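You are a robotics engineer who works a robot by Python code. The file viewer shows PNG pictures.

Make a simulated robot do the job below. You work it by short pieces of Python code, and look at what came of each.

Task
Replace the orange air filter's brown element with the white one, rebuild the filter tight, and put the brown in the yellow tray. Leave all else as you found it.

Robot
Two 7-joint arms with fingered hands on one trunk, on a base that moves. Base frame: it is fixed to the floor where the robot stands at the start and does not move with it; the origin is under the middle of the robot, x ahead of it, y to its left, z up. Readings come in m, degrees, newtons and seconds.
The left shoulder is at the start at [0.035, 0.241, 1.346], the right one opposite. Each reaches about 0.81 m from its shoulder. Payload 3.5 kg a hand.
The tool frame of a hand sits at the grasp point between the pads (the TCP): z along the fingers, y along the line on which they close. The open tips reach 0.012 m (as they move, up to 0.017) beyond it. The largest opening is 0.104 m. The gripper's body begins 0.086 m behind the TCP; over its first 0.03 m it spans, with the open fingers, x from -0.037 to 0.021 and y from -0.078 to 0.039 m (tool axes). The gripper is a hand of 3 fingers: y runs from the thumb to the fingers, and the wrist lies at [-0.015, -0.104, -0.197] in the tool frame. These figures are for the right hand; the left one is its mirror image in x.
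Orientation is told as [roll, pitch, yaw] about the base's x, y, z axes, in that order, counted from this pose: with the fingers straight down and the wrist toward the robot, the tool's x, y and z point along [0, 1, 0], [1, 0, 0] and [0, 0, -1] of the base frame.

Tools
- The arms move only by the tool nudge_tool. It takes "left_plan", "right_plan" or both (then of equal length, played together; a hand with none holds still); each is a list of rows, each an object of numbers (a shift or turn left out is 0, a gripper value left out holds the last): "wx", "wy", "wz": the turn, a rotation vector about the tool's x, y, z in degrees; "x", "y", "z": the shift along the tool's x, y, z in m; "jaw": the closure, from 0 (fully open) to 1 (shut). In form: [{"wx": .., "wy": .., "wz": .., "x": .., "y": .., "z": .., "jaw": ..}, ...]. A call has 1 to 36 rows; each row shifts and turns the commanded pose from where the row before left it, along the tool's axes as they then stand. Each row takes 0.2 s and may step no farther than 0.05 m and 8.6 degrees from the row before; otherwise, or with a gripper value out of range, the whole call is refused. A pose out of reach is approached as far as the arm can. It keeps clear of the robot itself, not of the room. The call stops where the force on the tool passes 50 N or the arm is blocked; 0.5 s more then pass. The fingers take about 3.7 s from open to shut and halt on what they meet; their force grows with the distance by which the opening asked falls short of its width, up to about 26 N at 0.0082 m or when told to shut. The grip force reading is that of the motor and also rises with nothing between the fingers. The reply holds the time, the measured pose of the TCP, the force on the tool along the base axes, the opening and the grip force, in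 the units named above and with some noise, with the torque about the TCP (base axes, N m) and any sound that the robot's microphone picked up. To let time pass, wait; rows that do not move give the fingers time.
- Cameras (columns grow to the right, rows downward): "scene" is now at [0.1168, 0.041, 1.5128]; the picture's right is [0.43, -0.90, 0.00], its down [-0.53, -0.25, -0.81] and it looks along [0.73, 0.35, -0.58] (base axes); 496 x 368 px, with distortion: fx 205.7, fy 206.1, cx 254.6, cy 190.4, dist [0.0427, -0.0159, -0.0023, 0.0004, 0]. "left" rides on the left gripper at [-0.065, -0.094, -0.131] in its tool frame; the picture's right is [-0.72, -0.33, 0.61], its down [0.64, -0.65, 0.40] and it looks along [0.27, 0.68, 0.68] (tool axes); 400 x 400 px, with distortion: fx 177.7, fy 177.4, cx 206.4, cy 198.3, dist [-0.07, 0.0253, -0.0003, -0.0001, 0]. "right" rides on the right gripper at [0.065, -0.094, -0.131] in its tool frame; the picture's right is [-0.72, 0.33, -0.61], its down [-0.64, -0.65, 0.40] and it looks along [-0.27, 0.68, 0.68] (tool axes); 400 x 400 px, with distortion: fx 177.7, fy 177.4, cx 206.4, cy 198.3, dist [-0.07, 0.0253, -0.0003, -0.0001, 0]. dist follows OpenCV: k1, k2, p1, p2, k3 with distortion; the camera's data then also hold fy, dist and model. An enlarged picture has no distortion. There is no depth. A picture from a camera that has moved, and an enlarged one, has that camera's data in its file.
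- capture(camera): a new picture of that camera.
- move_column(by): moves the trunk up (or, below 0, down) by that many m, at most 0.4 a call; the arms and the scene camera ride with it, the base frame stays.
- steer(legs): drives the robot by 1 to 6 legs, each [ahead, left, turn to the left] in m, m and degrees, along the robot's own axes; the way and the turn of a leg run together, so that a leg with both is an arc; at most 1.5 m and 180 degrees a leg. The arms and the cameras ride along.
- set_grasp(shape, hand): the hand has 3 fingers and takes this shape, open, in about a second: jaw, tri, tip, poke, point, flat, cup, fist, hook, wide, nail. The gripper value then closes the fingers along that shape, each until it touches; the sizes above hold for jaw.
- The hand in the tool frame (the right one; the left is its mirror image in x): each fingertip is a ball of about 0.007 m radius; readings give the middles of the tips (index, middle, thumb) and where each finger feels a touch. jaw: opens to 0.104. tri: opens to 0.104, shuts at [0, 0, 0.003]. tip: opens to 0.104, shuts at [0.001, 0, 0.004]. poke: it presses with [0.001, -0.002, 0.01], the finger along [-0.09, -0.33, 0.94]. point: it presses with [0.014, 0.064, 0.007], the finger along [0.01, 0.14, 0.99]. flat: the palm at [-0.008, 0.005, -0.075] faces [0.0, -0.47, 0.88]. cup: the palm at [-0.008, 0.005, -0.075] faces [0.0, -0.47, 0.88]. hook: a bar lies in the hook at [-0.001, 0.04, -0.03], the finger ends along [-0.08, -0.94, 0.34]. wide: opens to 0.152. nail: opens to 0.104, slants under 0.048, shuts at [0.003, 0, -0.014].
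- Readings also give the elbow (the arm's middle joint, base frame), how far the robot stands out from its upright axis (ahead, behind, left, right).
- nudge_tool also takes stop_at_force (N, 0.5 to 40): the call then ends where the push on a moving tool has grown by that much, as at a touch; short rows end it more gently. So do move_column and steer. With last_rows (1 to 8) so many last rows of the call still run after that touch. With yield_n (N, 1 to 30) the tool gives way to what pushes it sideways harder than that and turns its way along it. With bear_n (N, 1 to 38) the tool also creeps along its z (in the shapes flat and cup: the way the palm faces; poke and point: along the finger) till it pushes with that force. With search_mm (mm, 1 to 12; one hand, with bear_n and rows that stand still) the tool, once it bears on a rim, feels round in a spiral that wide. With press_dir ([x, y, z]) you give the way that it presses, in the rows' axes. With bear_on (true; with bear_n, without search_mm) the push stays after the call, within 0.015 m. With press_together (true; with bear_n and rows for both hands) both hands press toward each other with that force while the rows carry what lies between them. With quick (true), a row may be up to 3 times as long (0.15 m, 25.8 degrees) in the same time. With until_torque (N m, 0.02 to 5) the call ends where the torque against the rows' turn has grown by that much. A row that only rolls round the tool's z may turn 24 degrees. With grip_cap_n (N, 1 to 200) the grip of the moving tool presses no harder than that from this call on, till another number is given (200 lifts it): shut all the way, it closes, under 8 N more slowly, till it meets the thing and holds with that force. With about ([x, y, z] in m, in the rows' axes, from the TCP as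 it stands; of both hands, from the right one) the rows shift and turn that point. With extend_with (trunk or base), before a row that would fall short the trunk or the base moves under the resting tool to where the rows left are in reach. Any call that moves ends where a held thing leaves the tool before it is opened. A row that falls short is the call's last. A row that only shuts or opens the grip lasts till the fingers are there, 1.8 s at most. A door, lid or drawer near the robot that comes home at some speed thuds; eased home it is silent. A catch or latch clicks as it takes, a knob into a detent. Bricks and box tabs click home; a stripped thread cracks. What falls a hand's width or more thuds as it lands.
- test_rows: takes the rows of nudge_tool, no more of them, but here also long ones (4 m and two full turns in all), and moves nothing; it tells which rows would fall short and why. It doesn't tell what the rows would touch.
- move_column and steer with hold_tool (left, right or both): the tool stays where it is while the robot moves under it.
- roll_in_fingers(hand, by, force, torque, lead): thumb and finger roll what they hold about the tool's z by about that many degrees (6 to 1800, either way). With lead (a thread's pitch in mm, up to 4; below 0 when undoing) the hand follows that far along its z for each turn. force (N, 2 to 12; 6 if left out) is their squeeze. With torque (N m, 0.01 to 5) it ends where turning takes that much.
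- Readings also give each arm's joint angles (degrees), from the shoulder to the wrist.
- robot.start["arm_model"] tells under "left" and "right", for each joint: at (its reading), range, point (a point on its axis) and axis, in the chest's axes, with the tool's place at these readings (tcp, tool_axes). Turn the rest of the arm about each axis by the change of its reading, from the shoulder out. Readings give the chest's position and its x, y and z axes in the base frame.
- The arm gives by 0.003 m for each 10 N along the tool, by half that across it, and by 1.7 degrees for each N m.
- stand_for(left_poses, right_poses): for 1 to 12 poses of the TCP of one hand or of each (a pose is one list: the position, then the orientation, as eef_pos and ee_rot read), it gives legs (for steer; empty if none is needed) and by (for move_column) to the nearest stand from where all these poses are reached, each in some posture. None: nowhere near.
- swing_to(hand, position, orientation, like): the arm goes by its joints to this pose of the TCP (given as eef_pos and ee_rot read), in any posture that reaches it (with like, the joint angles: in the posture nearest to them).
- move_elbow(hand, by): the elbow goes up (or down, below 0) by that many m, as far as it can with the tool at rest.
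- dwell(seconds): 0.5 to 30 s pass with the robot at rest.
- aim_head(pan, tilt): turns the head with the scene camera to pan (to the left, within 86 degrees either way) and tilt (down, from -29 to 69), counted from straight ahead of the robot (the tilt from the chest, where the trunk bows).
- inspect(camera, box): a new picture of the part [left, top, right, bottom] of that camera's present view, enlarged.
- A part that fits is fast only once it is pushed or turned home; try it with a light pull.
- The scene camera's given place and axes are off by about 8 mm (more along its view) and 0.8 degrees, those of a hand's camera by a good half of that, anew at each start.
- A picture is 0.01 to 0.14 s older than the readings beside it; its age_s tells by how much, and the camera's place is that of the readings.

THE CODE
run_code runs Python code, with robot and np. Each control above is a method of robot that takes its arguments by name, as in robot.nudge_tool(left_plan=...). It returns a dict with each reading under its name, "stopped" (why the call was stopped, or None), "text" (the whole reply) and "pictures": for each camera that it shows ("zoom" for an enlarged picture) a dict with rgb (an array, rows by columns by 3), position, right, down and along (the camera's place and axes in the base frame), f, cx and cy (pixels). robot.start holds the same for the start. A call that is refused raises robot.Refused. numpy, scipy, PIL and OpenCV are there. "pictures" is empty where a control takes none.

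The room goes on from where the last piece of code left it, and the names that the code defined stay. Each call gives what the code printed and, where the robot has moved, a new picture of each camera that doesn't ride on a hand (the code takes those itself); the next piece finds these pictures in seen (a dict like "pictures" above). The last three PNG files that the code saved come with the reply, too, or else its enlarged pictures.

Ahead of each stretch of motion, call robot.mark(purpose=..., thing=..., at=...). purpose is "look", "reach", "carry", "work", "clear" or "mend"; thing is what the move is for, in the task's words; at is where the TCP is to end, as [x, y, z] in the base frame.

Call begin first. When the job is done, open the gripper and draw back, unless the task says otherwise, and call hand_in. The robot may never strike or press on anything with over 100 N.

Request:
begin()

```text
The code runs in /workdir/runs/start0.
clock: 0.0
left_eef_pos: [0.4717, 0.2667, 0.9992]
left_ee_rot: [0.0, 0.0, -0.1]
left_force: [0.4, -0.3, -0.1]
left_ft_torque: [-0.04, 0.0, 0.0]
left_opening: 0.1036
left_grip_force: 0.1
left_shape: jaw
left_fingertips: [[-0.0063, 0.058, 0.003], [0.0115, 0.0594, 0.004], [-0.0004, -0.0594, 0.0021]]
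left_joint angles: [15.7, 25.9, -11.6, 113.6, 18.2, -83.9, 20.1]
left_elbow: [0.1264, 0.3685, 1.0864]
right_eef_pos: [0.5304, -0.2211, 1.0391]
right_ee_rot: [0.0, 0.0, 0.0]
right_force: [-0.3, 0.5, 0.3]
right_ft_torque: [-0.01, 0.04, -0.01]
right_opening: 0.1037
right_grip_force: 0.1
right_shape: jaw
right_fingertips: [[0.006, 0.0573, 0.0039], [-0.0108, 0.0595, 0.004], [0.0007, -0.0589, 0.0024]]
right_joint angles: [38.4, 32.4, -34.8, 103.1, 25.6, -83.0, 36.6]
right_elbow: [0.2121, -0.3853, 1.1477]
trunk travel left (down, up): [-0.441, 0.313]
robot x, y, heading: [-0.0019, 0.0015, 0.1]
stands out: [0.607, 0.24, 0.436, 0.464]
chest position: [0.0171, -0.0009, 1.3478]
chest axes: [[0.9991, 0.0, -0.0427], [0.0, 1.0, 0.0], [0.0427, 0.0, 0.9991]]
head pan, tilt: [25.2, 35.7]
at 0 s; pictures: scene
```

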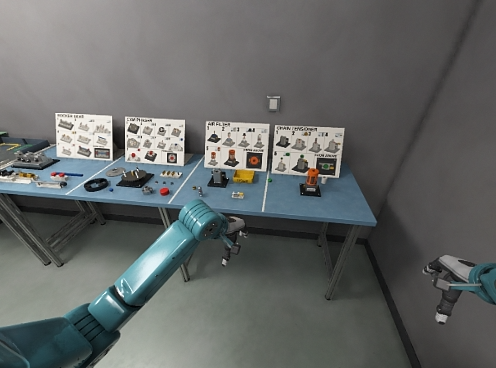

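```python
print(robot.start.keys())
print(robot.start['arm_model'])
from PIL import Image
def save(p,name):
    Image.fromarray(p['rgb']).save(name)
r=robot.inspect(camera='scene',box=[185,110,285,210]); print(r['text']); save(r['pictures']['zoom'],'a.png')
print({k:v for k,v in r['pictures']['zoom'].items() if k!='rgb'}, r['pictures']['zoom']['rgb'].shape)
r=robot.inspect(camera='scene',box=[265,115,365,215]); save(r['pictures']['zoom'],'b.png')
r=robot.inspect(camera='scene',box=[200,115,275,178]); save(r['pictures']['zoom'],'c.png')
```

```text
dict_keys(['stopped', 'text', 'clock', 'left_eef_pos', 'left_ee_rot', 'left_force', 'left_ft_torque', 'left_opening', 'left_grip_force', 'left_shape', 'left_fingertips', 'left_joint angles', 'left_elbow', 'right_eef_pos', 'right_ee_rot', 'right_force', 'right_ft_torque', 'right_opening', 'right_grip_force', 'right_shape', 'right_fingertips', 'right_joint angles', 'right_elbow', 'trunk travel left (down, up)', 'robot x, y, heading', 'stands out', 'chest position', 'chest axes', 'head pan, tilt', 'pictures', 'arm_model'])
{'left': {'at': [15.68, 25.92, -11.61, 113.61, 18.21, -83.92, 20.06], 'range': [[-66.0, 170.0], [-23.0, 147.0], [-147.0, 147.0], [2.0, 144.0], [-164.0, 164.0], [-115.0, 115.0], [-172.0, 172.0]], 'point': [[0.02, 0.1735, 0.0], [0.02, 0.2405, 0.0], [0.042, 0.2801, -0.0783], [0.1211, 0.3672, -0.256], [0.2089, 0.3462, -0.2311], [0.3581, 0.2817, -0.1343], [0.3931, 0.2817, -0.1767]], 'axis': [[0.0, -1.0, 0.0], [0.9628, 0.0, 0.2702], [-0.243, -0.4372, 0.8659], [-0.0781, -0.881, -0.4667], [-0.7886, 0.341, -0.5117], [-0.2648, -0.9394, -0.2179], [-0.6353, 0.0, 0.7723]], 'slides': [False, False, False, False, False, False, False], 'tcp': [0.4709, 0.2666, -0.3269], 'tool_axes': [[-0.0001, 1.0, 0.0], [0.9991, 0.0001, 0.0426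], [0.0426, 0.0, -0.9991]]}, 'right': {'at': [38.41, 32.39, -34.85, 103.09, 25.62, -83.04, 36.55], 'range': [[-66.0, 170.0], [-23.0, 147.0], [-147.0, 147.0], [2.0, 144.0], [-164.0, 164.0], [-115.0, 115.0], [-172.0, 172.0]], 'point': [[0.02, -0.1735, 0.0], [0.02, -0.2405, 0.0], [0.0675, -0.289, -0.0599], [0.2022, -0.3882, -0.1918], [0.284, -0.3474, -0.1718], [0.4151, -0.2355, -0.0936], [0.4501, -0.2355, -0.1361]], 'axis': [[0.0, -1.0, 0.0], [-0.7836, 0.0, -0.6212], [0.5246, -0.5357, -0.6617], [0.1746, -0.693, 0.6995], [0.6928, 0.5913, 0.4128], [0.4599, -0.8032, 0.3785], [0.6353, -0.0001, -0.7723]], 'slides': [False, False, False, False, False, False, False], 'tcp': [0.5279, -0.2204, -0.2863], 'tool_axes': [[0.0, 1.0, -0.0002], [0.9991, 0.0, 0.0426], [0.0426, -0.0002, -0.9991]]}}
3.72 times; it has an f, cx and cy of its own
{'position': array([0.1168, 0.041 , 1.5128]), 'right': array([ 0.4264, -0.9045,  0.    ]), 'down': array([-0.5274, -0.2486, -0.8124]), 'along': array([ 0.7349,  0.3465, -0.583 ]), 'f': 765.9, 'cx': 320.5, 'cy': 295.8, 'age_s': 0.126} (369, 496, 3)
at 0 s; pictures: a.png, b.png, c.png
```

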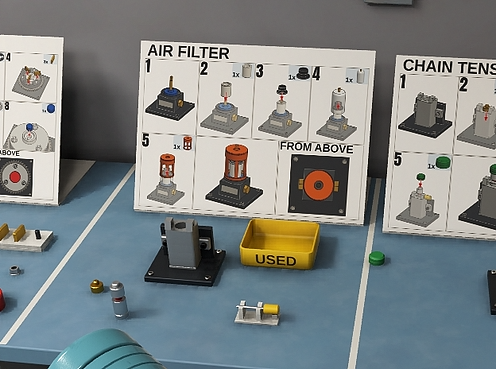

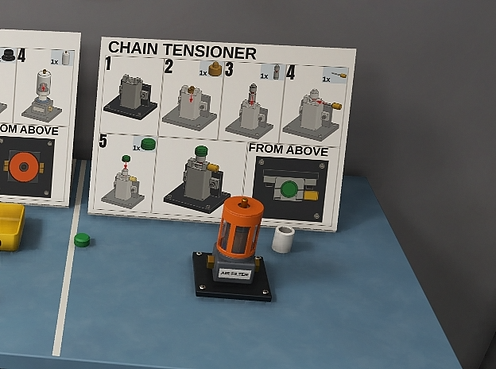

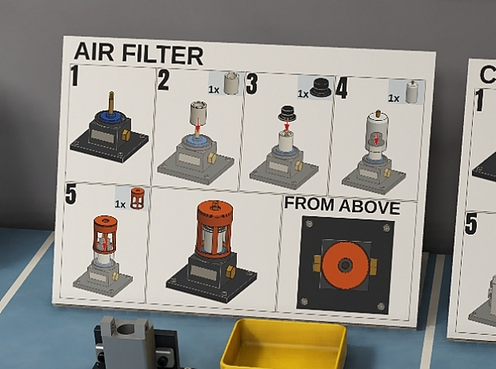

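```python
def zoom(box,name,cam='scene',scale=2):
    r=robot.inspect(camera=cam,box=box); p=r['pictures']['zoom']
    im=Image.fromarray(p['rgb']); im=im.resize((im.width*scale,im.height*scale),Image.LANCZOS); im.save(name); return p
pa=zoom([203,120,243,152],'a.png')
pb=zoom([233,120,273,152],'b.png')
pc=zoom([290,160,340,202],'c.png')
def ray(p,u,v):
    d=p['along']+p['right']*(u-p['cx'])/p['f']+p['down']*(v-p['cy'])/p['f']
    return d/np.linalg.norm(d)
def onz(p,u,v,z):
    d=ray(p,u,v); return p['position']+d*(z-p['position'][2])/d[2]
p0=robot.start['pictures']['scene']
print({k:v for k,v in p0.items() if k!='rgb'})
for z in (0.7,0.8,0.9):
    print(z,onz(p0,311,190,z),onz(p0,243,180,z),onz(p0,376,222,z),onz(p0,262,212,z),onz(p0,170,204,z))
print(onz(p0,330,298,0),onz(p0,188,281,0))
```

```text
{'position': array([0.1168, 0.041 , 1.5128]), 'right': array([ 0.4264, -0.9045,  0.    ]), 'down': array([-0.5274, -0.2486, -0.8124]), 'along': array([ 0.7349,  0.3465, -0.583 ]), 'f': 205.7, 'cx': 254.6, 'cy': 190.4, 'fy': 206.1, 'dist': array([ 0.0427, -0.0159, -0.0023,  0.0004,  0.    ]), 'model': 'radial', 'age_s': 0.126}
0.7 [1.30903066 0.17937313 0.7       ] [1.2229577  0.65604728 0.7       ] [ 1.15666218 -0.21796066  0.7       ] [0.9618913  0.39109221 0.7       ] [0.78656046 0.93722648 0.7       ]
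0.8 [1.16234874 0.16234888 0.8       ] [1.08686546 0.58037709 0.8       ] [ 1.02872638 -0.18610034  0.8       ] [0.85791845 0.34801984 0.8       ] [0.70415883 0.82696239 0.8       ]
0.9 [1.01566682 0.14532462 0.9       ] [0.95077322 0.5047069  0.9       ] [ 0.90079058 -0.15424003  0.9       ] [0.75394561 0.30494747 0.9       ] [0.6217572  0.71669831 0.9       ]
[ 1.0403046  -0.13173028  0.        ] [0.70298433 0.89298897 0.        ]
at 0 s; pictures: a.png, b.png, c.png
```

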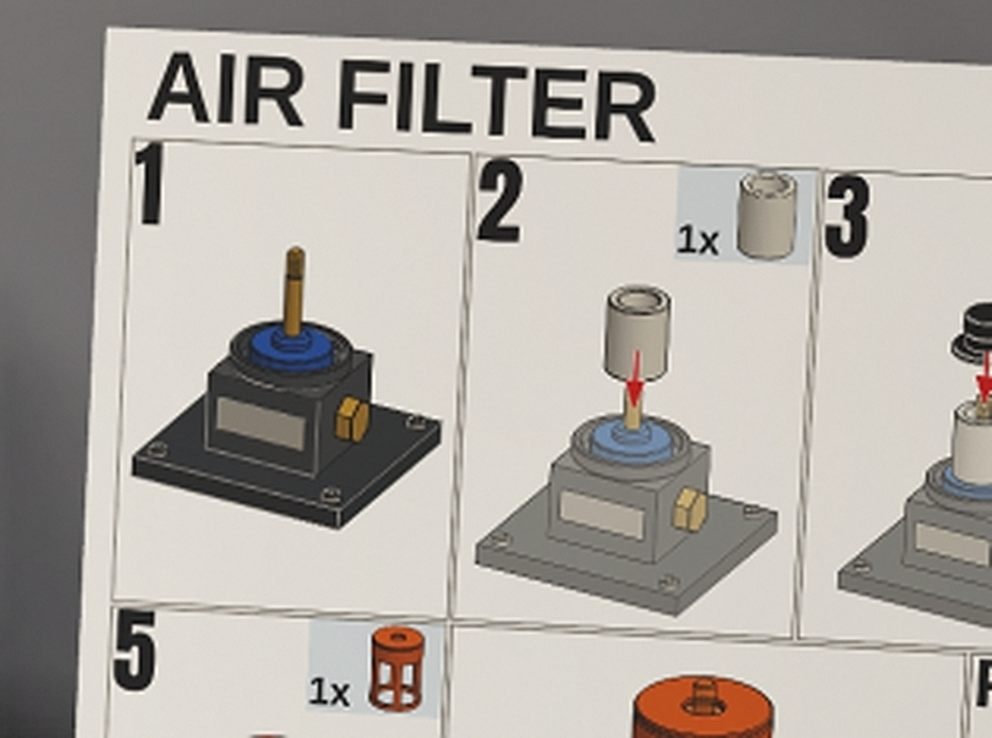

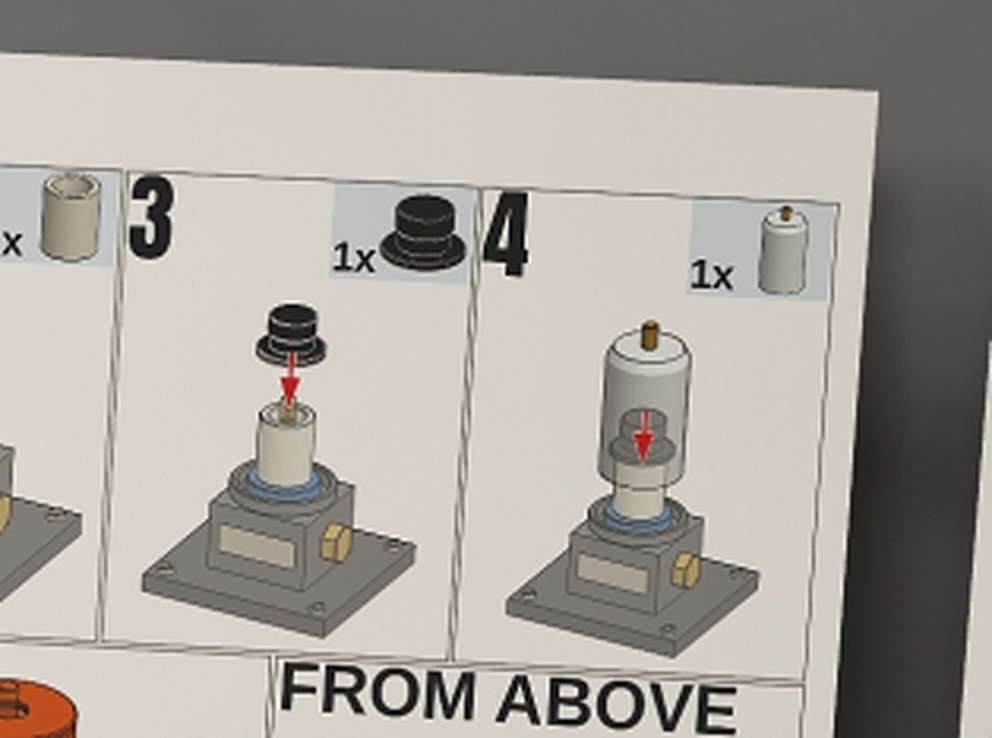

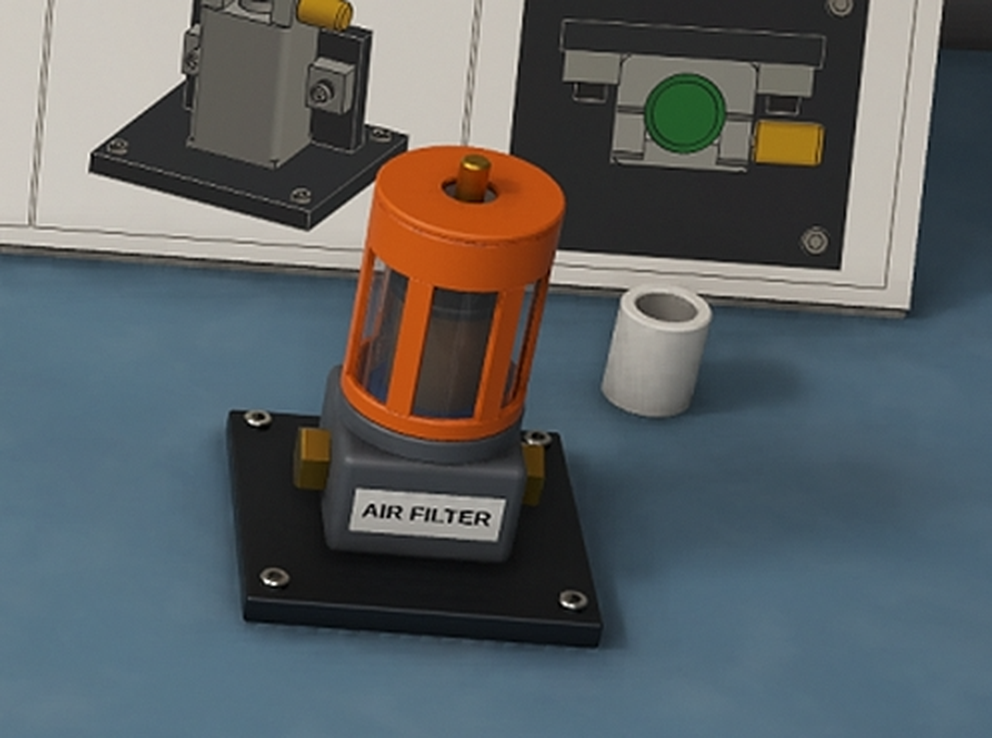

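```python
pa=zoom([203,143,247,172],'a.png')
pb=zoom([290,205,400,310],'b.png')
pc=zoom([215,110,385,235],'c.png')
```

```text
at 0 s; pictures: a.png, b.png, c.png
```

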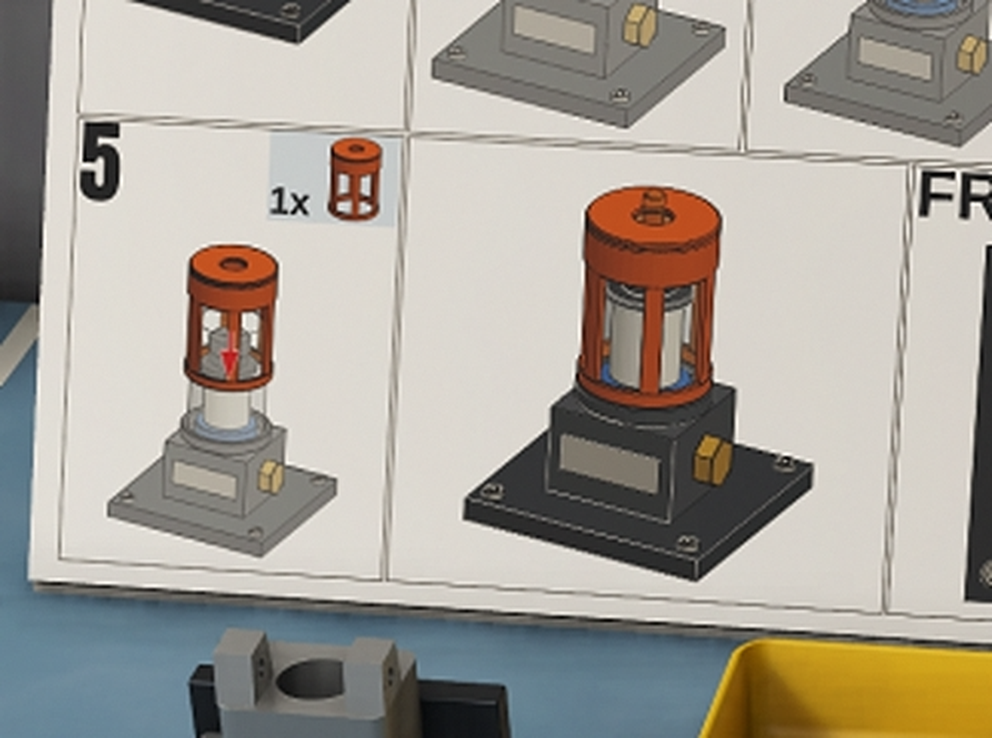

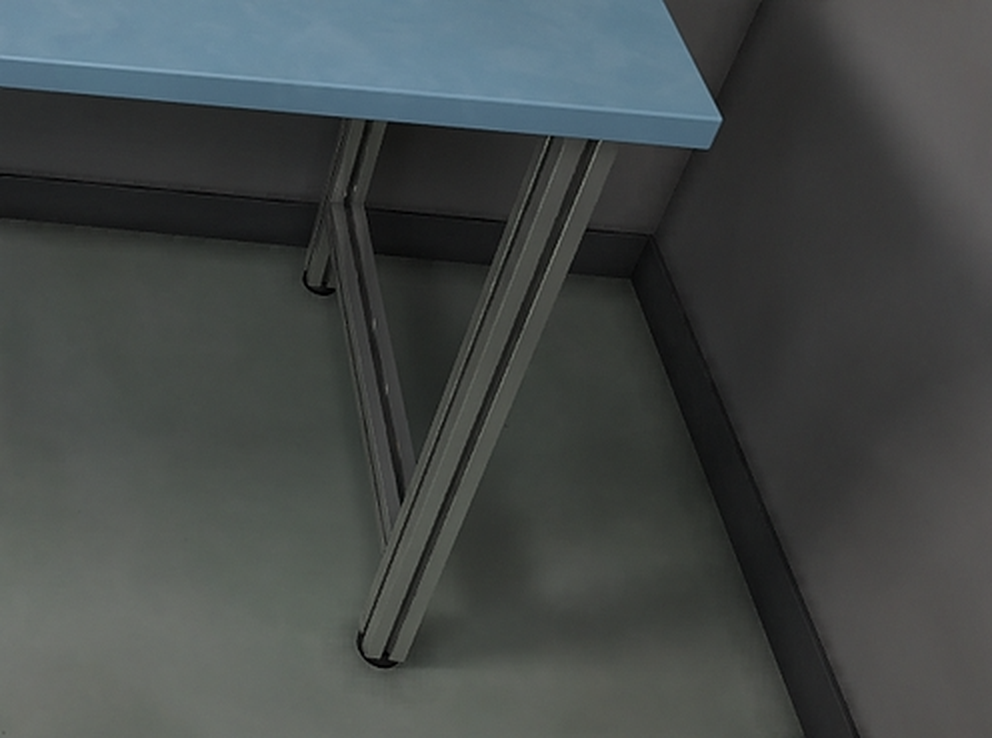

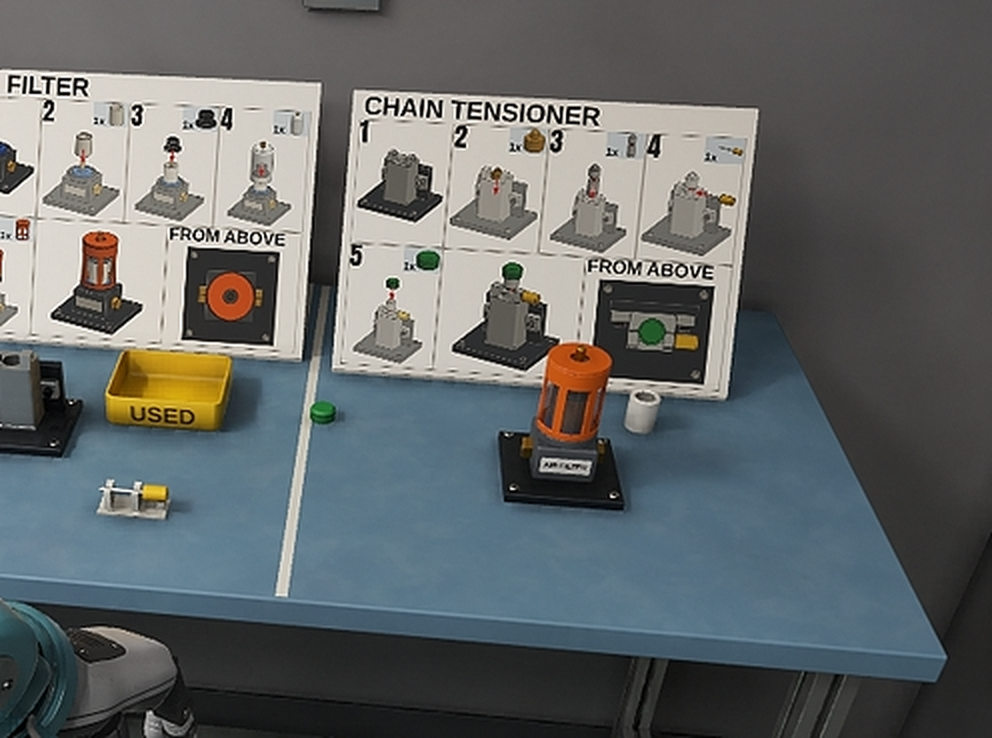

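```python
np.set_printoptions(precision=4,suppress=True,linewidth=150)
def Z(p,u,v,z,s=2): return onz(p,(u+.5)/s-.5,(v+.5)/s-.5,z)
a=Z(pb,380,648,0);b=Z(pb,320,282,0);w1=Z(pb,0,218,0);w2=Z(pb,632,280,0);w3=Z(pb,805,735,0)
print(a,b,w1,w2,w3)
print(np.degrees(np.arctan2(*(b-a)[1::-1])),np.degrees(np.arctan2(*(w1-w2)[1::-1]))-90)
e1=Z(pc,0,574,.8);e2=Z(pc,946,657,.8);h=np.arctan2(*(e1-e2)[1::-1])-np.pi/2;print(np.degrees(h))
F=np.array([np.cos(h),np.sin(h),0]);L=np.array([-np.sin(h),np.cos(h),0])
fl=lambda p:np.array([p@F,p@L,p[2]])
print('legs',fl(a),fl(b),'wall',fl(w1),fl(w2),fl(w3))
for z in (.76,.8,.84,.88):
    print(z,'corner',fl(Z(pc,946,657,z)),'back',fl(Z(pc,771,312,z)),'filter',fl(Z(pc,563,475,z)),'white',fl(Z(pc,640,424,z)),'tray',fl(Z(pc,168,405,z)),'board',fl(Z(pc,727,400,z)),fl(Z(pc,503,502,z)),fl(Z(pc,624,510,z)))
```

```text
[ 1.0468 -0.1108  0.    ] [1.5011 0.039  0.    ] [ 1.4263  0.4535 -0.    ] [ 1.6773 -0.327  -0.    ] [ 1.1374 -0.5042  0.    ]
18.240625194277264 17.825339012952
17.719293958464714
legs [ 0.9634 -0.4241  0.    ] [ 1.4418 -0.4198  0.    ] wall [ 1.4967 -0.0021 -0.    ] [ 1.4982 -0.822  -0.    ] [ 0.93   -0.8265  0.    ]
0.76 corner [ 0.9704 -0.5146  0.76  ] back [ 1.6108 -0.5056  0.76  ] filter [ 1.205  -0.2054  0.76  ] white [ 1.3164 -0.2998  0.76  ] tray [1.2861 0.2336 0.76  ] board [ 1.3815 -0.4068  0.76  ] [ 1.1485 -0.1401  0.76  ] [ 1.1509 -0.2617  0.76  ]
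0.8 corner [ 0.9254 -0.4871  0.8   ] back [ 1.5318 -0.4785  0.8   ] filter [ 1.1475 -0.1943  0.8   ] white [ 1.2531 -0.2837  0.8   ] tray [1.2243 0.2214 0.8   ] board [ 1.3147 -0.385   0.8   ] [ 1.094  -0.1325  0.8   ] [ 1.0963 -0.2476  0.8   ]
0.84 corner [ 0.8804 -0.4595  0.84  ] back [ 1.4528 -0.4515  0.84  ] filter [ 1.0901 -0.1832  0.84  ] white [ 1.1897 -0.2676  0.84  ] tray [1.1626 0.2091 0.84  ] board [ 1.2478 -0.3632  0.84  ] [ 1.0396 -0.1249  0.84  ] [ 1.0417 -0.2335  0.84  ]
0.88 corner [ 0.8355 -0.432   0.88  ] back [ 1.3738 -0.4244  0.88  ] filter [ 1.0326 -0.1721  0.88  ] white [ 1.1263 -0.2515  0.88  ] tray [1.1008 0.1969 0.88  ] board [ 1.181  -0.3414  0.88  ] [ 0.9851 -0.1172  0.88  ] [ 0.9872 -0.2194  0.88  ]
at 0 s; pictures: none, as the robot has not moved
```

```python
from scipy.spatial.transform import Rotation as Rot
from scipy.optimize import least_squares
AM=robot.start['arm_model']
R0=np.array([[0,1,0],[1,0,0],[0,0,-1.]]).T
def Rof(rpy): return Rot.from_euler('xyz',rpy,degrees=True).as_matrix()@R0
def rpyof(R): return Rot.from_matrix(R@R0.T).as_euler('xyz',degrees=True)
def fk(hand,q):
    m=AM[hand]; R=np.eye(3); t=np.zeros(3); pts=[]
    for i in range(7):
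        p=np.array(m['point'][i]);a=np.array(m['axis'][i]);a=a/np.linalg.norm(a)
        pts.append(R@p+t)
        Ri=Rot.from_rotvec(a*np.radians(q[i]-m['at'][i])).as_matrix()
        t=R@(p-Ri@p)+t; R=R@Ri
    return R@np.array(m['tcp'])+t, R@np.array(m['tool_axes']).T, pts
def ik(hand,p,R,q0):
    rg=np.array(AM[hand]['range']);q0=np.clip(q0,rg[:,0]+3.01,rg[:,1]-3.01)
    def res(q):
        a,b,_=fk(hand,q)
        return np.r_[(a-p)*10,Rot.from_matrix(b@R.T).as_rotvec()*2,(q-q0)*1e-4]
    s=least_squares(res,q0,bounds=(rg[:,0]+3,rg[:,1]-3),max_nfev=40,x_scale=50)
    return s.x,np.linalg.norm(s.fun[:6])
print(fk('right',AM['right']['at'])[:2])
Rc=np.array(robot.start['chest axes']).T; pc0=np.array(robot.start['chest position'])
print(Rc@fk('right',AM['right']['at'])[0]+pc0)
def yawrange(hand,p):
    out=[]
    qs,e=ik(hand,Rc.T@(p-pc0),Rc.T@Rof([0,0,30 if hand=='right' else -30]),np.array(AM[hand]['at']))
    for s in(-1,1):
        q=qs;y=30 if hand=='right' else -30
        while abs(y)<200:
            q2,e=ik(hand,Rc.T@(p-pc0),Rc.T@Rof([0,0,y+s*15]),q)
            if e>0.02: break
            y+=s*15;q=q2
        out.append(y)
    return out
import time;t=time.time()
for x in (.42,.5):
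  for y in (-.1,-.2):
    for z in (.85,.95,1.05):
        print(x,y,z,yawrange('right',np.array([x,y,z])))
print(time.time()-t)
```

```text
(array([ 0.5279, -0.2204, -0.2863]), array([[ 0.    ,  0.9991,  0.0426],
       [ 1.    ,  0.    , -0.0002],
       [-0.0002,  0.0426, -0.9991]]))
[ 0.5323 -0.2213  1.0392]
0.42 -0.1 0.85 [-135, 150]
0.42 -0.1 0.95 [-75, 210]
0.42 -0.1 1.05 [-75, 210]
0.42 -0.2 0.85 [-165, 195]
0.42 -0.2 0.95 [-90, 210]
0.42 -0.2 1.05 [-90, 210]
0.5 -0.1 0.85 [-75, 90]
0.5 -0.1 0.95 [-105, 120]
0.5 -0.1 1.05 [-60, 150]
0.5 -0.2 0.85 [-105, 90]
0.5 -0.2 0.95 [-135, 135]
0.5 -0.2 1.05 [-75, 195]
14.138656377792358
at 0 s; pictures: none, as the robot has not moved
```

```python
pc_start=pc; 
pfs=zoom([290,160,340,202],'c.png')
goal=0.63*F-0.07*L; th=h
V=np.array([[np.sin(th),-(1-np.cos(th))],[1-np.cos(th),np.sin(th)]])/th
al=np.linalg.solve(V,goal[:2]-np.array([-0.0019,0.0015]));print(al)
robot.mark(purpose='reach',thing='orange air filter',at=list(goal+0.53*F-0.22*L+[0,0,1.039]))
r=robot.steer(legs=[[float(al[0]),float(al[1]),17.6]]);print(r['text'])
robot.mark(purpose='look',thing='orange air filter',at=list(r['right_eef_pos']))
r=robot.aim_head(pan=-10,tilt=50);print(r['text'])
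```

```text
[0.6374 0.0262]
clock: 3.6
left_eef_pos: [0.9848, 0.5129, 1.0007]
left_ee_rot: [0.0, 0.0, 17.3]
left_force: [-0.4, 0.0, 0.0]
left_ft_torque: [-0.01, 0.0, 0.03]
left_opening: 0.1036
left_grip_force: 0.0
left_shape: jaw
left_fingertips: [[-0.0063, 0.058, 0.003], [0.0115, 0.0594, 0.004], [-0.0004, -0.0594, 0.0021]]
left_joint angles: [15.7, 25.9, -11.6, 113.6, 18.2, -83.9, 20.1]
left_elbow: [0.6223, 0.5074, 1.0858]
right_eef_pos: [1.1841, 0.0655, 1.0383]
right_ee_rot: [0.1, -0.1, 17.2]
right_force: [0.1, -0.1, -0.1]
right_ft_torque: [0.0, 0.0, -0.01]
right_opening: 0.1034
right_grip_force: 0.0
right_shape: jaw
right_fingertips: [[0.006, 0.0573, 0.0039], [-0.0108, 0.0595, 0.004], [0.0007, -0.0589, 0.0024]]
right_joint angles: [38.4, 32.4, -34.8, 103.1, 25.6, -83.1, 36.5]
right_elbow: [0.9269, -0.1887, 1.1469]
trunk travel left (down, up): [-0.441, 0.313]
robot x, y, heading: [0.6149, 0.1182, 17.2]
stands out: [0.606, 0.24, 0.436, 0.464]
chest position: [0.6266, 0.1239, 1.3474]
chest axes: [[0.9547, 0.2947, -0.0421], [-0.295, 0.9555, 0.0001], [0.0402, 0.0123, 0.9991]]
head pan, tilt: [25.2, 35.7]
clock: 5.0
left_eef_pos: [0.9849, 0.5129, 1.0007]
left_ee_rot: [0.0, 0.0, 17.3]
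left_force: [-0.5, 0.0, -0.2]
left_ft_torque: [-0.03, 0.01, 0.0]
left_opening: 0.1036
left_grip_force: 0.0
left_shape: jaw
left_fingertips: [[-0.0063, 0.058, 0.003], [0.0115, 0.0594, 0.004], [-0.0004, -0.0594, 0.0021]]
left_joint angles: [15.7, 25.9, -11.6, 113.6, 18.2, -83.9, 20.1]
left_elbow: [0.6223, 0.5074, 1.0858]
right_eef_pos: [1.1849, 0.0656, 1.0392]
right_ee_rot: [0.1, -0.1, 17.2]
right_force: [-0.2, 0.3, 0.2]
right_ft_torque: [0.01, -0.01, 0.01]
right_opening: 0.1034
right_grip_force: 0.1
right_shape: jaw
right_fingertips: [[0.006, 0.0573, 0.0039], [-0.0108, 0.0595, 0.004], [0.0007, -0.0589, 0.0024]]
right_joint angles: [38.4, 32.4, -34.8, 103.1, 25.6, -83.0, 36.6]
right_elbow: [0.9269, -0.1887, 1.1469]
trunk travel left (down, up): [-0.441, 0.313]
robot x, y, heading: [0.6153, 0.1183, 17.2]
stands out: [0.607, 0.24, 0.436, 0.464]
chest position: [0.6279, 0.1239, 1.3476]
chest axes: [[0.9546, 0.2948, -0.0427], [-0.295, 0.9555, 0.0], [0.0408, 0.0126, 0.9991]]
head pan, tilt: [-10.0, 50.0]
at 5 s; pictures: scene, c.png
```

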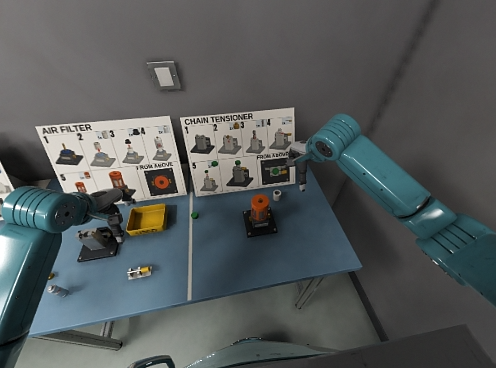

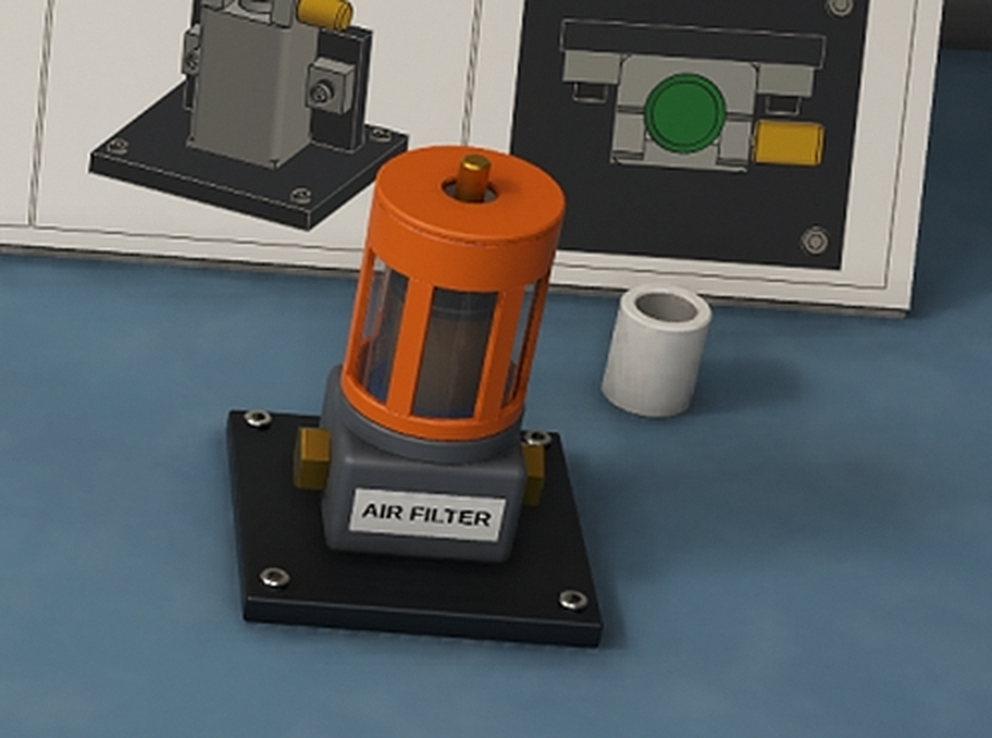

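```python
def cap(cam,name,scale=2):
    p=robot.capture(camera=cam)['pictures'][cam]
    im=Image.fromarray(p['rgb']); im=im.resize((im.width*scale,im.height*scale),Image.LANCZOS); im.save(name); return p
ps1=zoom([228,185,300,242],'a.png')
pr=cap('right','b.png');pl=cap('left','c.png')
for p in (ps1,pr,pl):print({k:v for k,v in p.items() if k!='rgb'})
```

```text
{'position': array([0.7244, 0.1387, 1.4902]), 'right': array([ 0.1246, -0.9922,  0.    ]), 'down': array([-0.7598, -0.0954, -0.6431]), 'along': array([ 0.6381,  0.0802, -0.7658]), 'f': 1334.8, 'cx': 187.0, 'cy': 34.6, 'age_s': 0.111}
{'position': array([1.0762, 0.0993, 1.1693]), 'right': array([ 0.5241, -0.5906,  0.6135]), 'down': array([-0.4343, -0.805 , -0.4041]), 'along': array([ 0.7326, -0.0547, -0.6784]), 'f': 177.7, 'cx': 206.4, 'cy': 198.3, 'fy': 177.4, 'dist': array([-0.07  ,  0.0253, -0.0003, -0.0001,  0.    ]), 'model': 'radial', 'age_s': 0.128}
{'position': array([0.9141, 0.4226, 1.1306]), 'right': array([-0.1   , -0.7837, -0.6131]), 'down': array([-0.8127,  0.4199, -0.4041]), 'along': array([ 0.5741,  0.4578, -0.6788]), 'f': 177.7, 'cx': 206.4, 'cy': 198.3, 'fy': 177.4, 'dist': array([-0.07  ,  0.0253, -0.0003, -0.0001,  0.    ]), 'model': 'radial', 'age_s': 0.13}
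at 5 s; pictures: a.png, b.png, c.png
```

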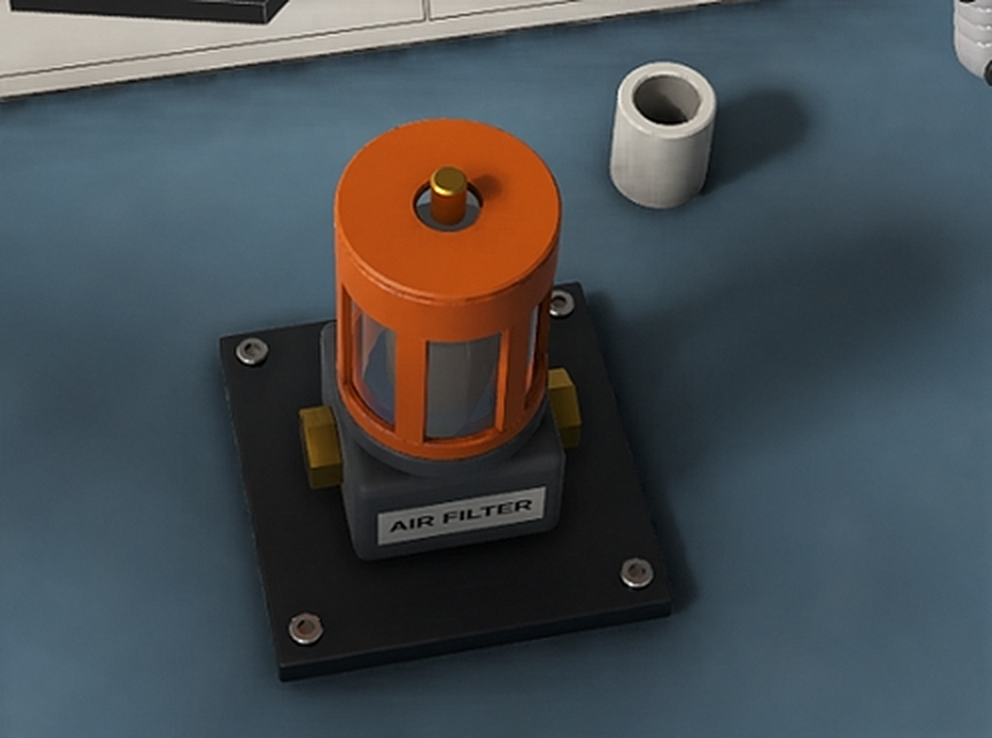

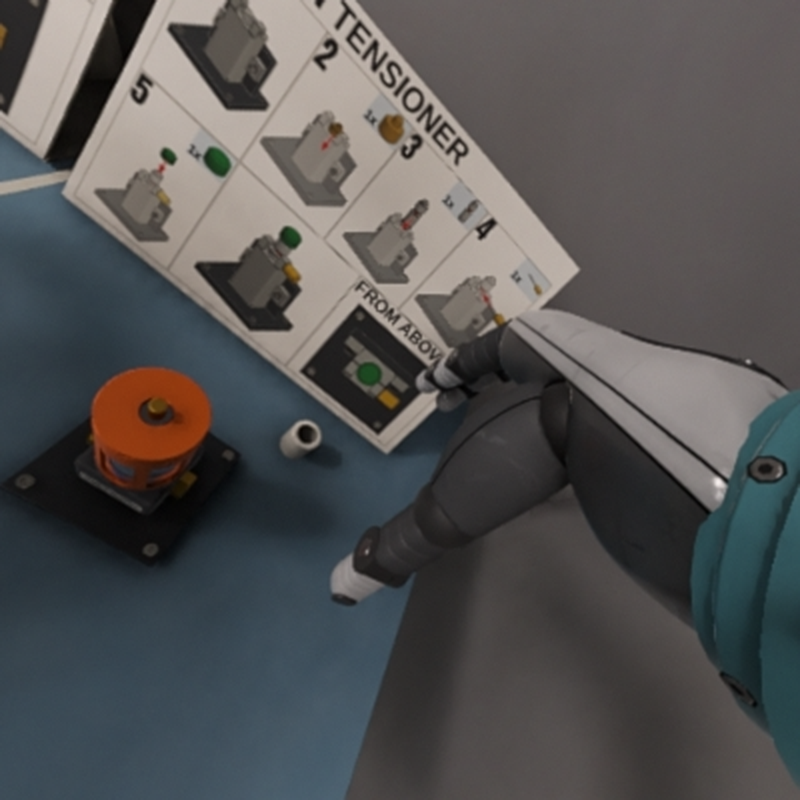

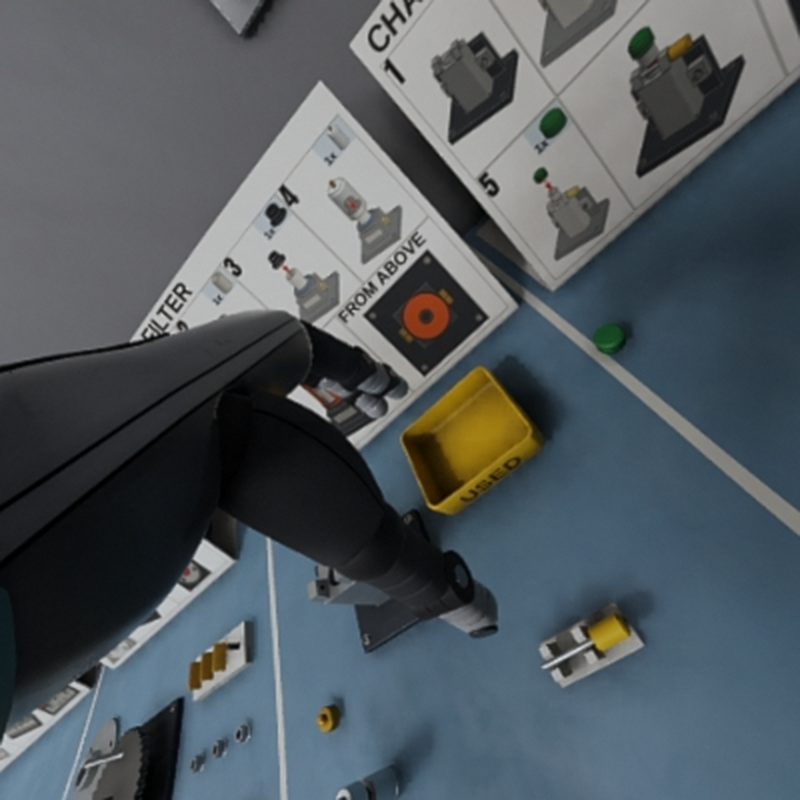

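```python
st1=r
pr1=zoom([0,170,170,297],'a.png','right')
pr1f=zoom([130,170,290,320],'b.png','right')
ps1f=zoom([270,135,350,200],'c.png')
```

```text
at 5 s; pictures: a.png, b.png, c.png
```

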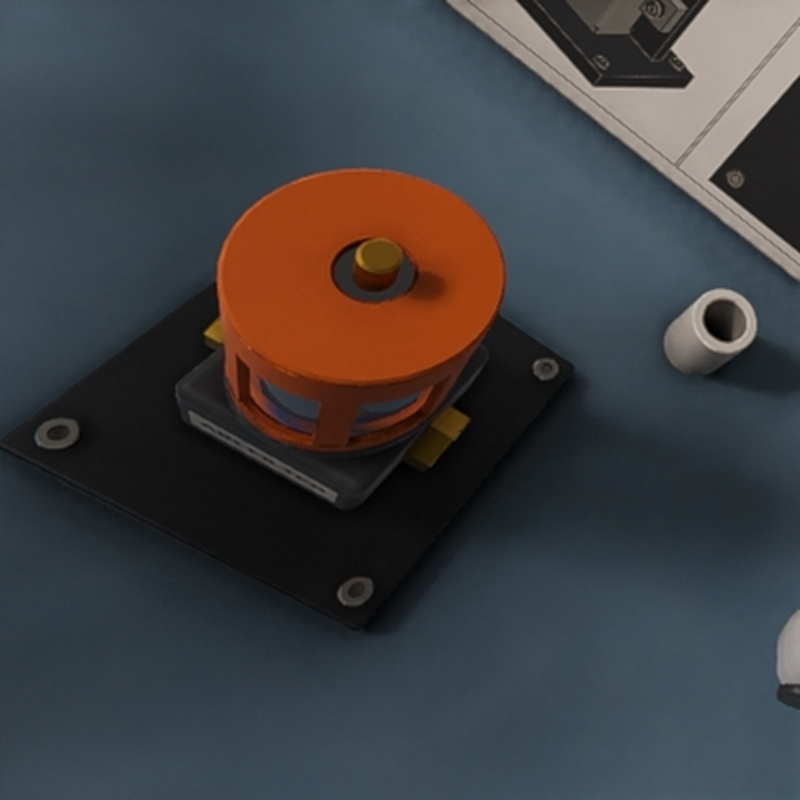

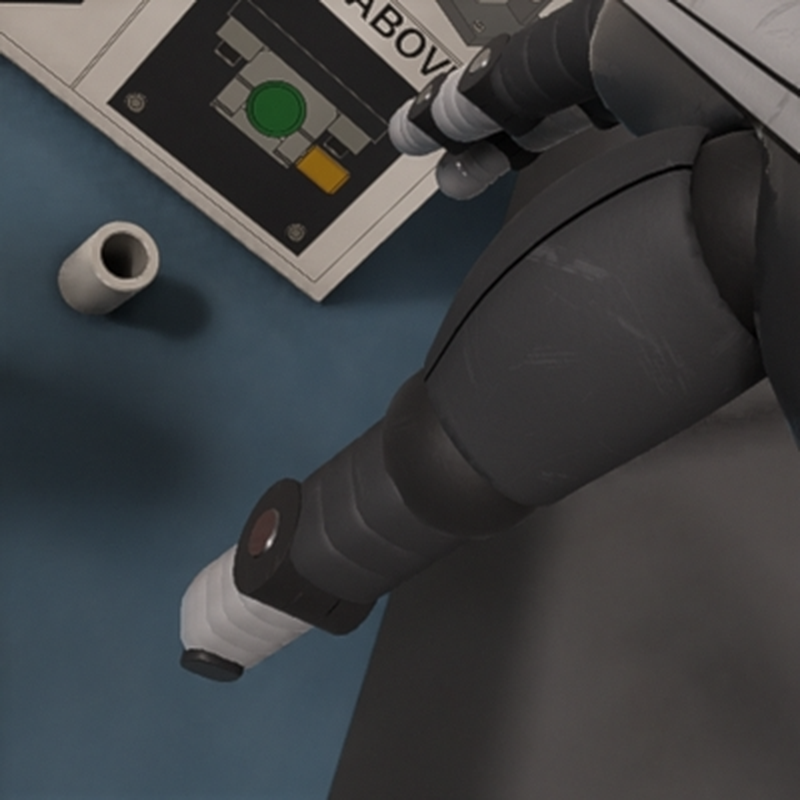

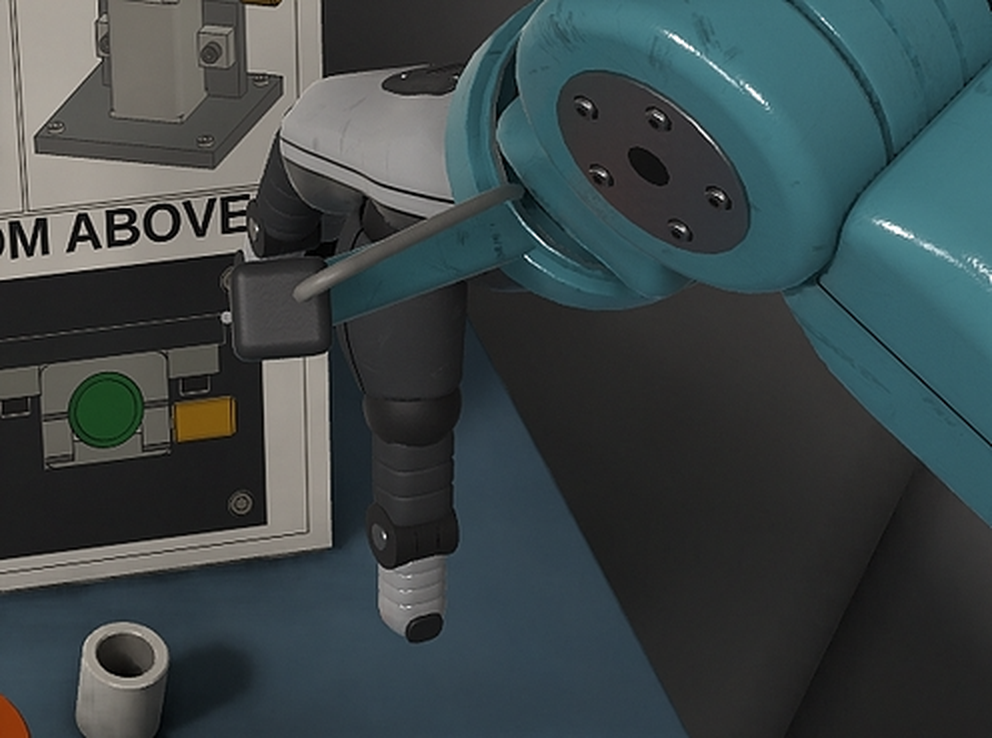

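```python
OBS=[]
def add(p,cam,d,s=2,sig=1.0):
    for k,(u,v) in d.items(): OBS.append((p,cam,k,(u+.5)/s-.5,(v+.5)/s-.5,sig))
CAL={'scene':np.zeros(6),'right':np.zeros(6),'left':np.zeros(6)}
def camRT(p,c):
    R=np.array([p['right'],p['down'],p['along']]).T
    return R@Rot.from_rotvec(c[3:]).as_matrix(), p['position']+R@c[:3]
def proj(p,cam,X,c=None):
    R,t=camRT(p,CAL[cam] if c is None else c); x=(np.asarray(X)-t)@R
    return np.stack([p['cx']+p['f']*x[...,0]/x[...,2],p['cy']+p['f']*x[...,1]/x[...,2]],-1)
def cray(p,cam,u,v,s=2):
    R,t=camRT(p,CAL[cam]);u=(u+.5)/s-.5;v=(v+.5)/s-.5
    d=R@np.array([(u-p['cx'])/p['f'],(v-p['cy'])/p['f'],1]);return t,d/np.linalg.norm(d)
def cz(p,cam,u,v,z,s=2):
    t,d=cray(p,cam,u,v,s);return t+d*(z-t[2])/d[2]
KNOWN={}
PT={}
def BA(show=True):
    names=sorted({o[2] for o in OBS if o[2] not in KNOWN}); cams=list(CAL)
    x0=np.r_[np.concatenate([CAL[c] for c in cams]),np.concatenate([PT.get(n,[1.12,.16,.85]) for n in names])]
    def res(x):
        out=[]
        for p,cam,k,u,v,sig in OBS:
            i=cams.index(cam);X=KNOWN[k] if k in KNOWN else x[18+3*names.index(k):][:3]
            dist=np.linalg.norm(X-p['position'])
            sp=np.hypot(0.5,p['f']*0.0004/dist)*sig
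            out+=list((proj(p,cam,X,x[6*i:6*i+6])-[u,v])/sp)
        for i,c in enumerate(cams):
            k=1 if c=='scene' else .6
            out+=list(x[6*i:6*i+6]/(k*np.array([.004,.004,.007,.008,.008,.008])))
        return np.array(out)
    s=least_squares(res,x0,x_scale=0.01)
    cov=np.sqrt(np.diag(np.linalg.pinv(s.jac.T@s.jac)))
    for i,c in enumerate(cams):CAL[c]=s.x[6*i:6*i+6]
    for i,n in enumerate(names):
        PT[n]=s.x[18+3*i:21+3*i]
        if show:print(n,PT[n],cov[18+3*i:21+3*i])
    print(CAL,'rms',np.sqrt(np.mean(s.fun**2)))
    for i,o in enumerate(OBS):
        if np.abs(s.fun[2*i:2*i+2]).max()>2.5:print('big',i,o[1],o[2],s.fun[2*i:2*i+2])
add(pfs,'scene',dict(brass=(475,161),BL=(257,417),BR=(537,437),FL=(274,577),FR=(573,599),white=(666,307),bc=(910,311),cb=(815,241),gr=(685,112)),sig=4)
add(ps1,'scene',dict(brass=(449,181),BL=(252,350),BR=(559,302),FL=(305,628),FR=(637,572),white=(667,99)))
add(ps1f,'scene',dict(bc=(332,546),cb=(240,502),gr=(106,410),white=(125,656)))
add(pr1,'right',dict(brass=(379,256),FL=(57,433),FR=(356,591),BR=(546,368),white=(725,320)))
add(pr1f,'right',dict(white=(124,256),bc=(320,301),cb=(295,232),gr=(276,108)))
BA()
def tips(r,hand='right'): return np.array(r[hand+'_eef_pos'])+np.array(r[hand+'_fingertips'])@Rof(r[hand+'_ee_rot']).T
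print(proj(pr1f,'right',tips(st1))*2+.5,proj(ps1f,'scene',tips(st1))*2+.5)
print(proj(pr1f,'right',tips(st1),np.zeros(6))*2+.5,proj(ps1f,'scene',tips(st1),np.zeros(6))*2+.5)
print((PT['FL']+PT['BR'])/2, np.linalg.norm(PT['FL']-PT['FR']),np.linalg.norm(PT['BR']-PT['FR']))
```

```text
BL [1.1657 0.2281 0.8286] [0.0041 0.0031 0.0063]
BR [1.1954 0.1397 0.828 ] [0.0029 0.0026 0.0049]
FL [1.0779 0.1992 0.8277] [0.0027 0.0028 0.0044]
FR [1.1068 0.1104 0.8282] [0.0026 0.0025 0.0045]
bc [1.3519 0.0367 0.8177] [0.0051 0.0026 0.0068]
brass [1.1359 0.1689 0.9575] [0.0026 0.0025 0.0039]
cb [1.3485 0.0745 0.84  ] [0.0054 0.0025 0.007 ]
gr [1.3536 0.1283 0.8768] [0.0057 0.0026 0.0068]
white [1.2587 0.1132 0.8514] [0.0033 0.0025 0.0053]
{'scene': array([ 0.0035,  0.0015,  0.0064,  0.0036, -0.0019, -0.0055]), 'right': array([-0.0004, -0.0015, -0.0039, -0.0058, -0.0021,  0.0029]), 'left': array([-0.,  0.,  0.,  0., -0.,  0.])} rms 0.3677321928071212
[[421.4667 136.2541]
 [469.9589 173.1938]
 [234.8271 620.6152]] [[264.5343 306.1437]
 [319.4204 294.6893]
 [413.237  607.331 ]]
[[418.7338 134.8194]
 [468.0271 172.7513]
 [223.8972 630.8637]] [[266.9369 303.6669]
 [321.1946 291.985 ]
 [416.4757 601.9075]]
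[1.1366 0.1694 0.8278] 0.09335699748584358 0.09330815921577584
at 5 s; pictures: none, as the robot has not moved
```

```python
import cv2
def circ(c,r,n=90,R=np.eye(3)):
    a=np.linspace(0,2*np.pi,n);return np.array(c)+np.c_[r*np.cos(a),r*np.sin(a),0*a]@R.T
def over(p,cam,name,curves=(),balls=(),s=2):
    im=np.array(Image.fromarray(p['rgb']).resize((p['rgb'].shape[1]*s,p['rgb'].shape[0]*s),Image.LANCZOS))
    for c in curves:
        for q in (proj(p,cam,c)+.5)*s-.5: cv2.circle(im,(int(round(q[0]*16)),int(round(q[1]*16))),12,(0,255,0),-1,cv2.LINE_AA,4)
    for b in balls:
        q=(proj(p,cam,b)+.5)*s-.5;R,t=camRT(p,CAL[cam]);rr=.007*p['f']*s/((b-t)@R[:,2])
        cv2.circle(im,(int(q[0]),int(q[1])),int(rr),(255,0,255),1,cv2.LINE_AA)
    Image.fromarray(im).save(name)
def fitcirc(views,x0,fixz=None,fixxy=None,fixr=None):
    def un(x):
        x=x.copy()
        if fixz is not None:x[2]=fixz
        if fixxy is not None:x[:2]=fixxy
        if fixr is not None:x[3]=fixr
        return x
    def res(x):
        x=un(x)
        return np.array([np.linalg.norm(cz(p,cam,u,v,x[2])[:2]-x[:2])-x[3] for p,cam,pts in views for u,v in pts])*1000
    s=least_squares(res,np.array(x0,float),x_scale=.01);return un(s.x),np.abs(s.fun).max()
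g,e=fitcirc([(ps1,'scene',[(335,205),(448,119),(561,207),(450,302)]),(pr1,'right',[(218,272),(360,169),(505,275),(352,384)])],[1.136,.169,.945,.026]);print(g,e)
AX=np.array([1.1362,.1691])
print(fitcirc([(ps1,'scene',[(445,460),(380,440),(510,439)])],[1.136,.169,.88,.026],fixxy=AX,fixr=g[3]))
print(fitcirc([(ps1,'scene',[(617,99),(667,61),(717,100),(667,138)])],[1.258,.113,.85,.016],fixz=.8514))
print(fitcirc([(ps1,'scene',[(634,99),(667,75),(700,100),(667,125)])],[1.258,.113,.85,.016],fixz=.8514))
print(fitcirc([(ps1,'scene',[(658,208),(630,198),(690,198)])],[1.258,.113,.82,.016],fixxy=PT['white'][:2],fixr=.0152))
cv=[circ(g[:3],g[3])]
over(ps1f,'scene','a.png',cv,tips(st1));over(pr1,'right','b.png',cv);over(pr1f,'right','c.png',[],tips(st1))
```

```text
[1.1364 0.1692 0.9461 0.0287] 0.5127091299525522
(array([1.1362, 0.1691, 0.8737, 0.0287]), np.float64(0.2717135977026233))
(array([1.2591, 0.1132, 0.8514, 0.0154]), np.float64(0.018621178537150257))
(array([1.2587, 0.1131, 0.8514, 0.0101]), np.float64(0.07085795990108452))
(array([1.2587, 0.1132, 0.8169, 0.0152]), np.float64(0.3724251690548439))
at 5 s; pictures: a.png, b.png, c.png
```

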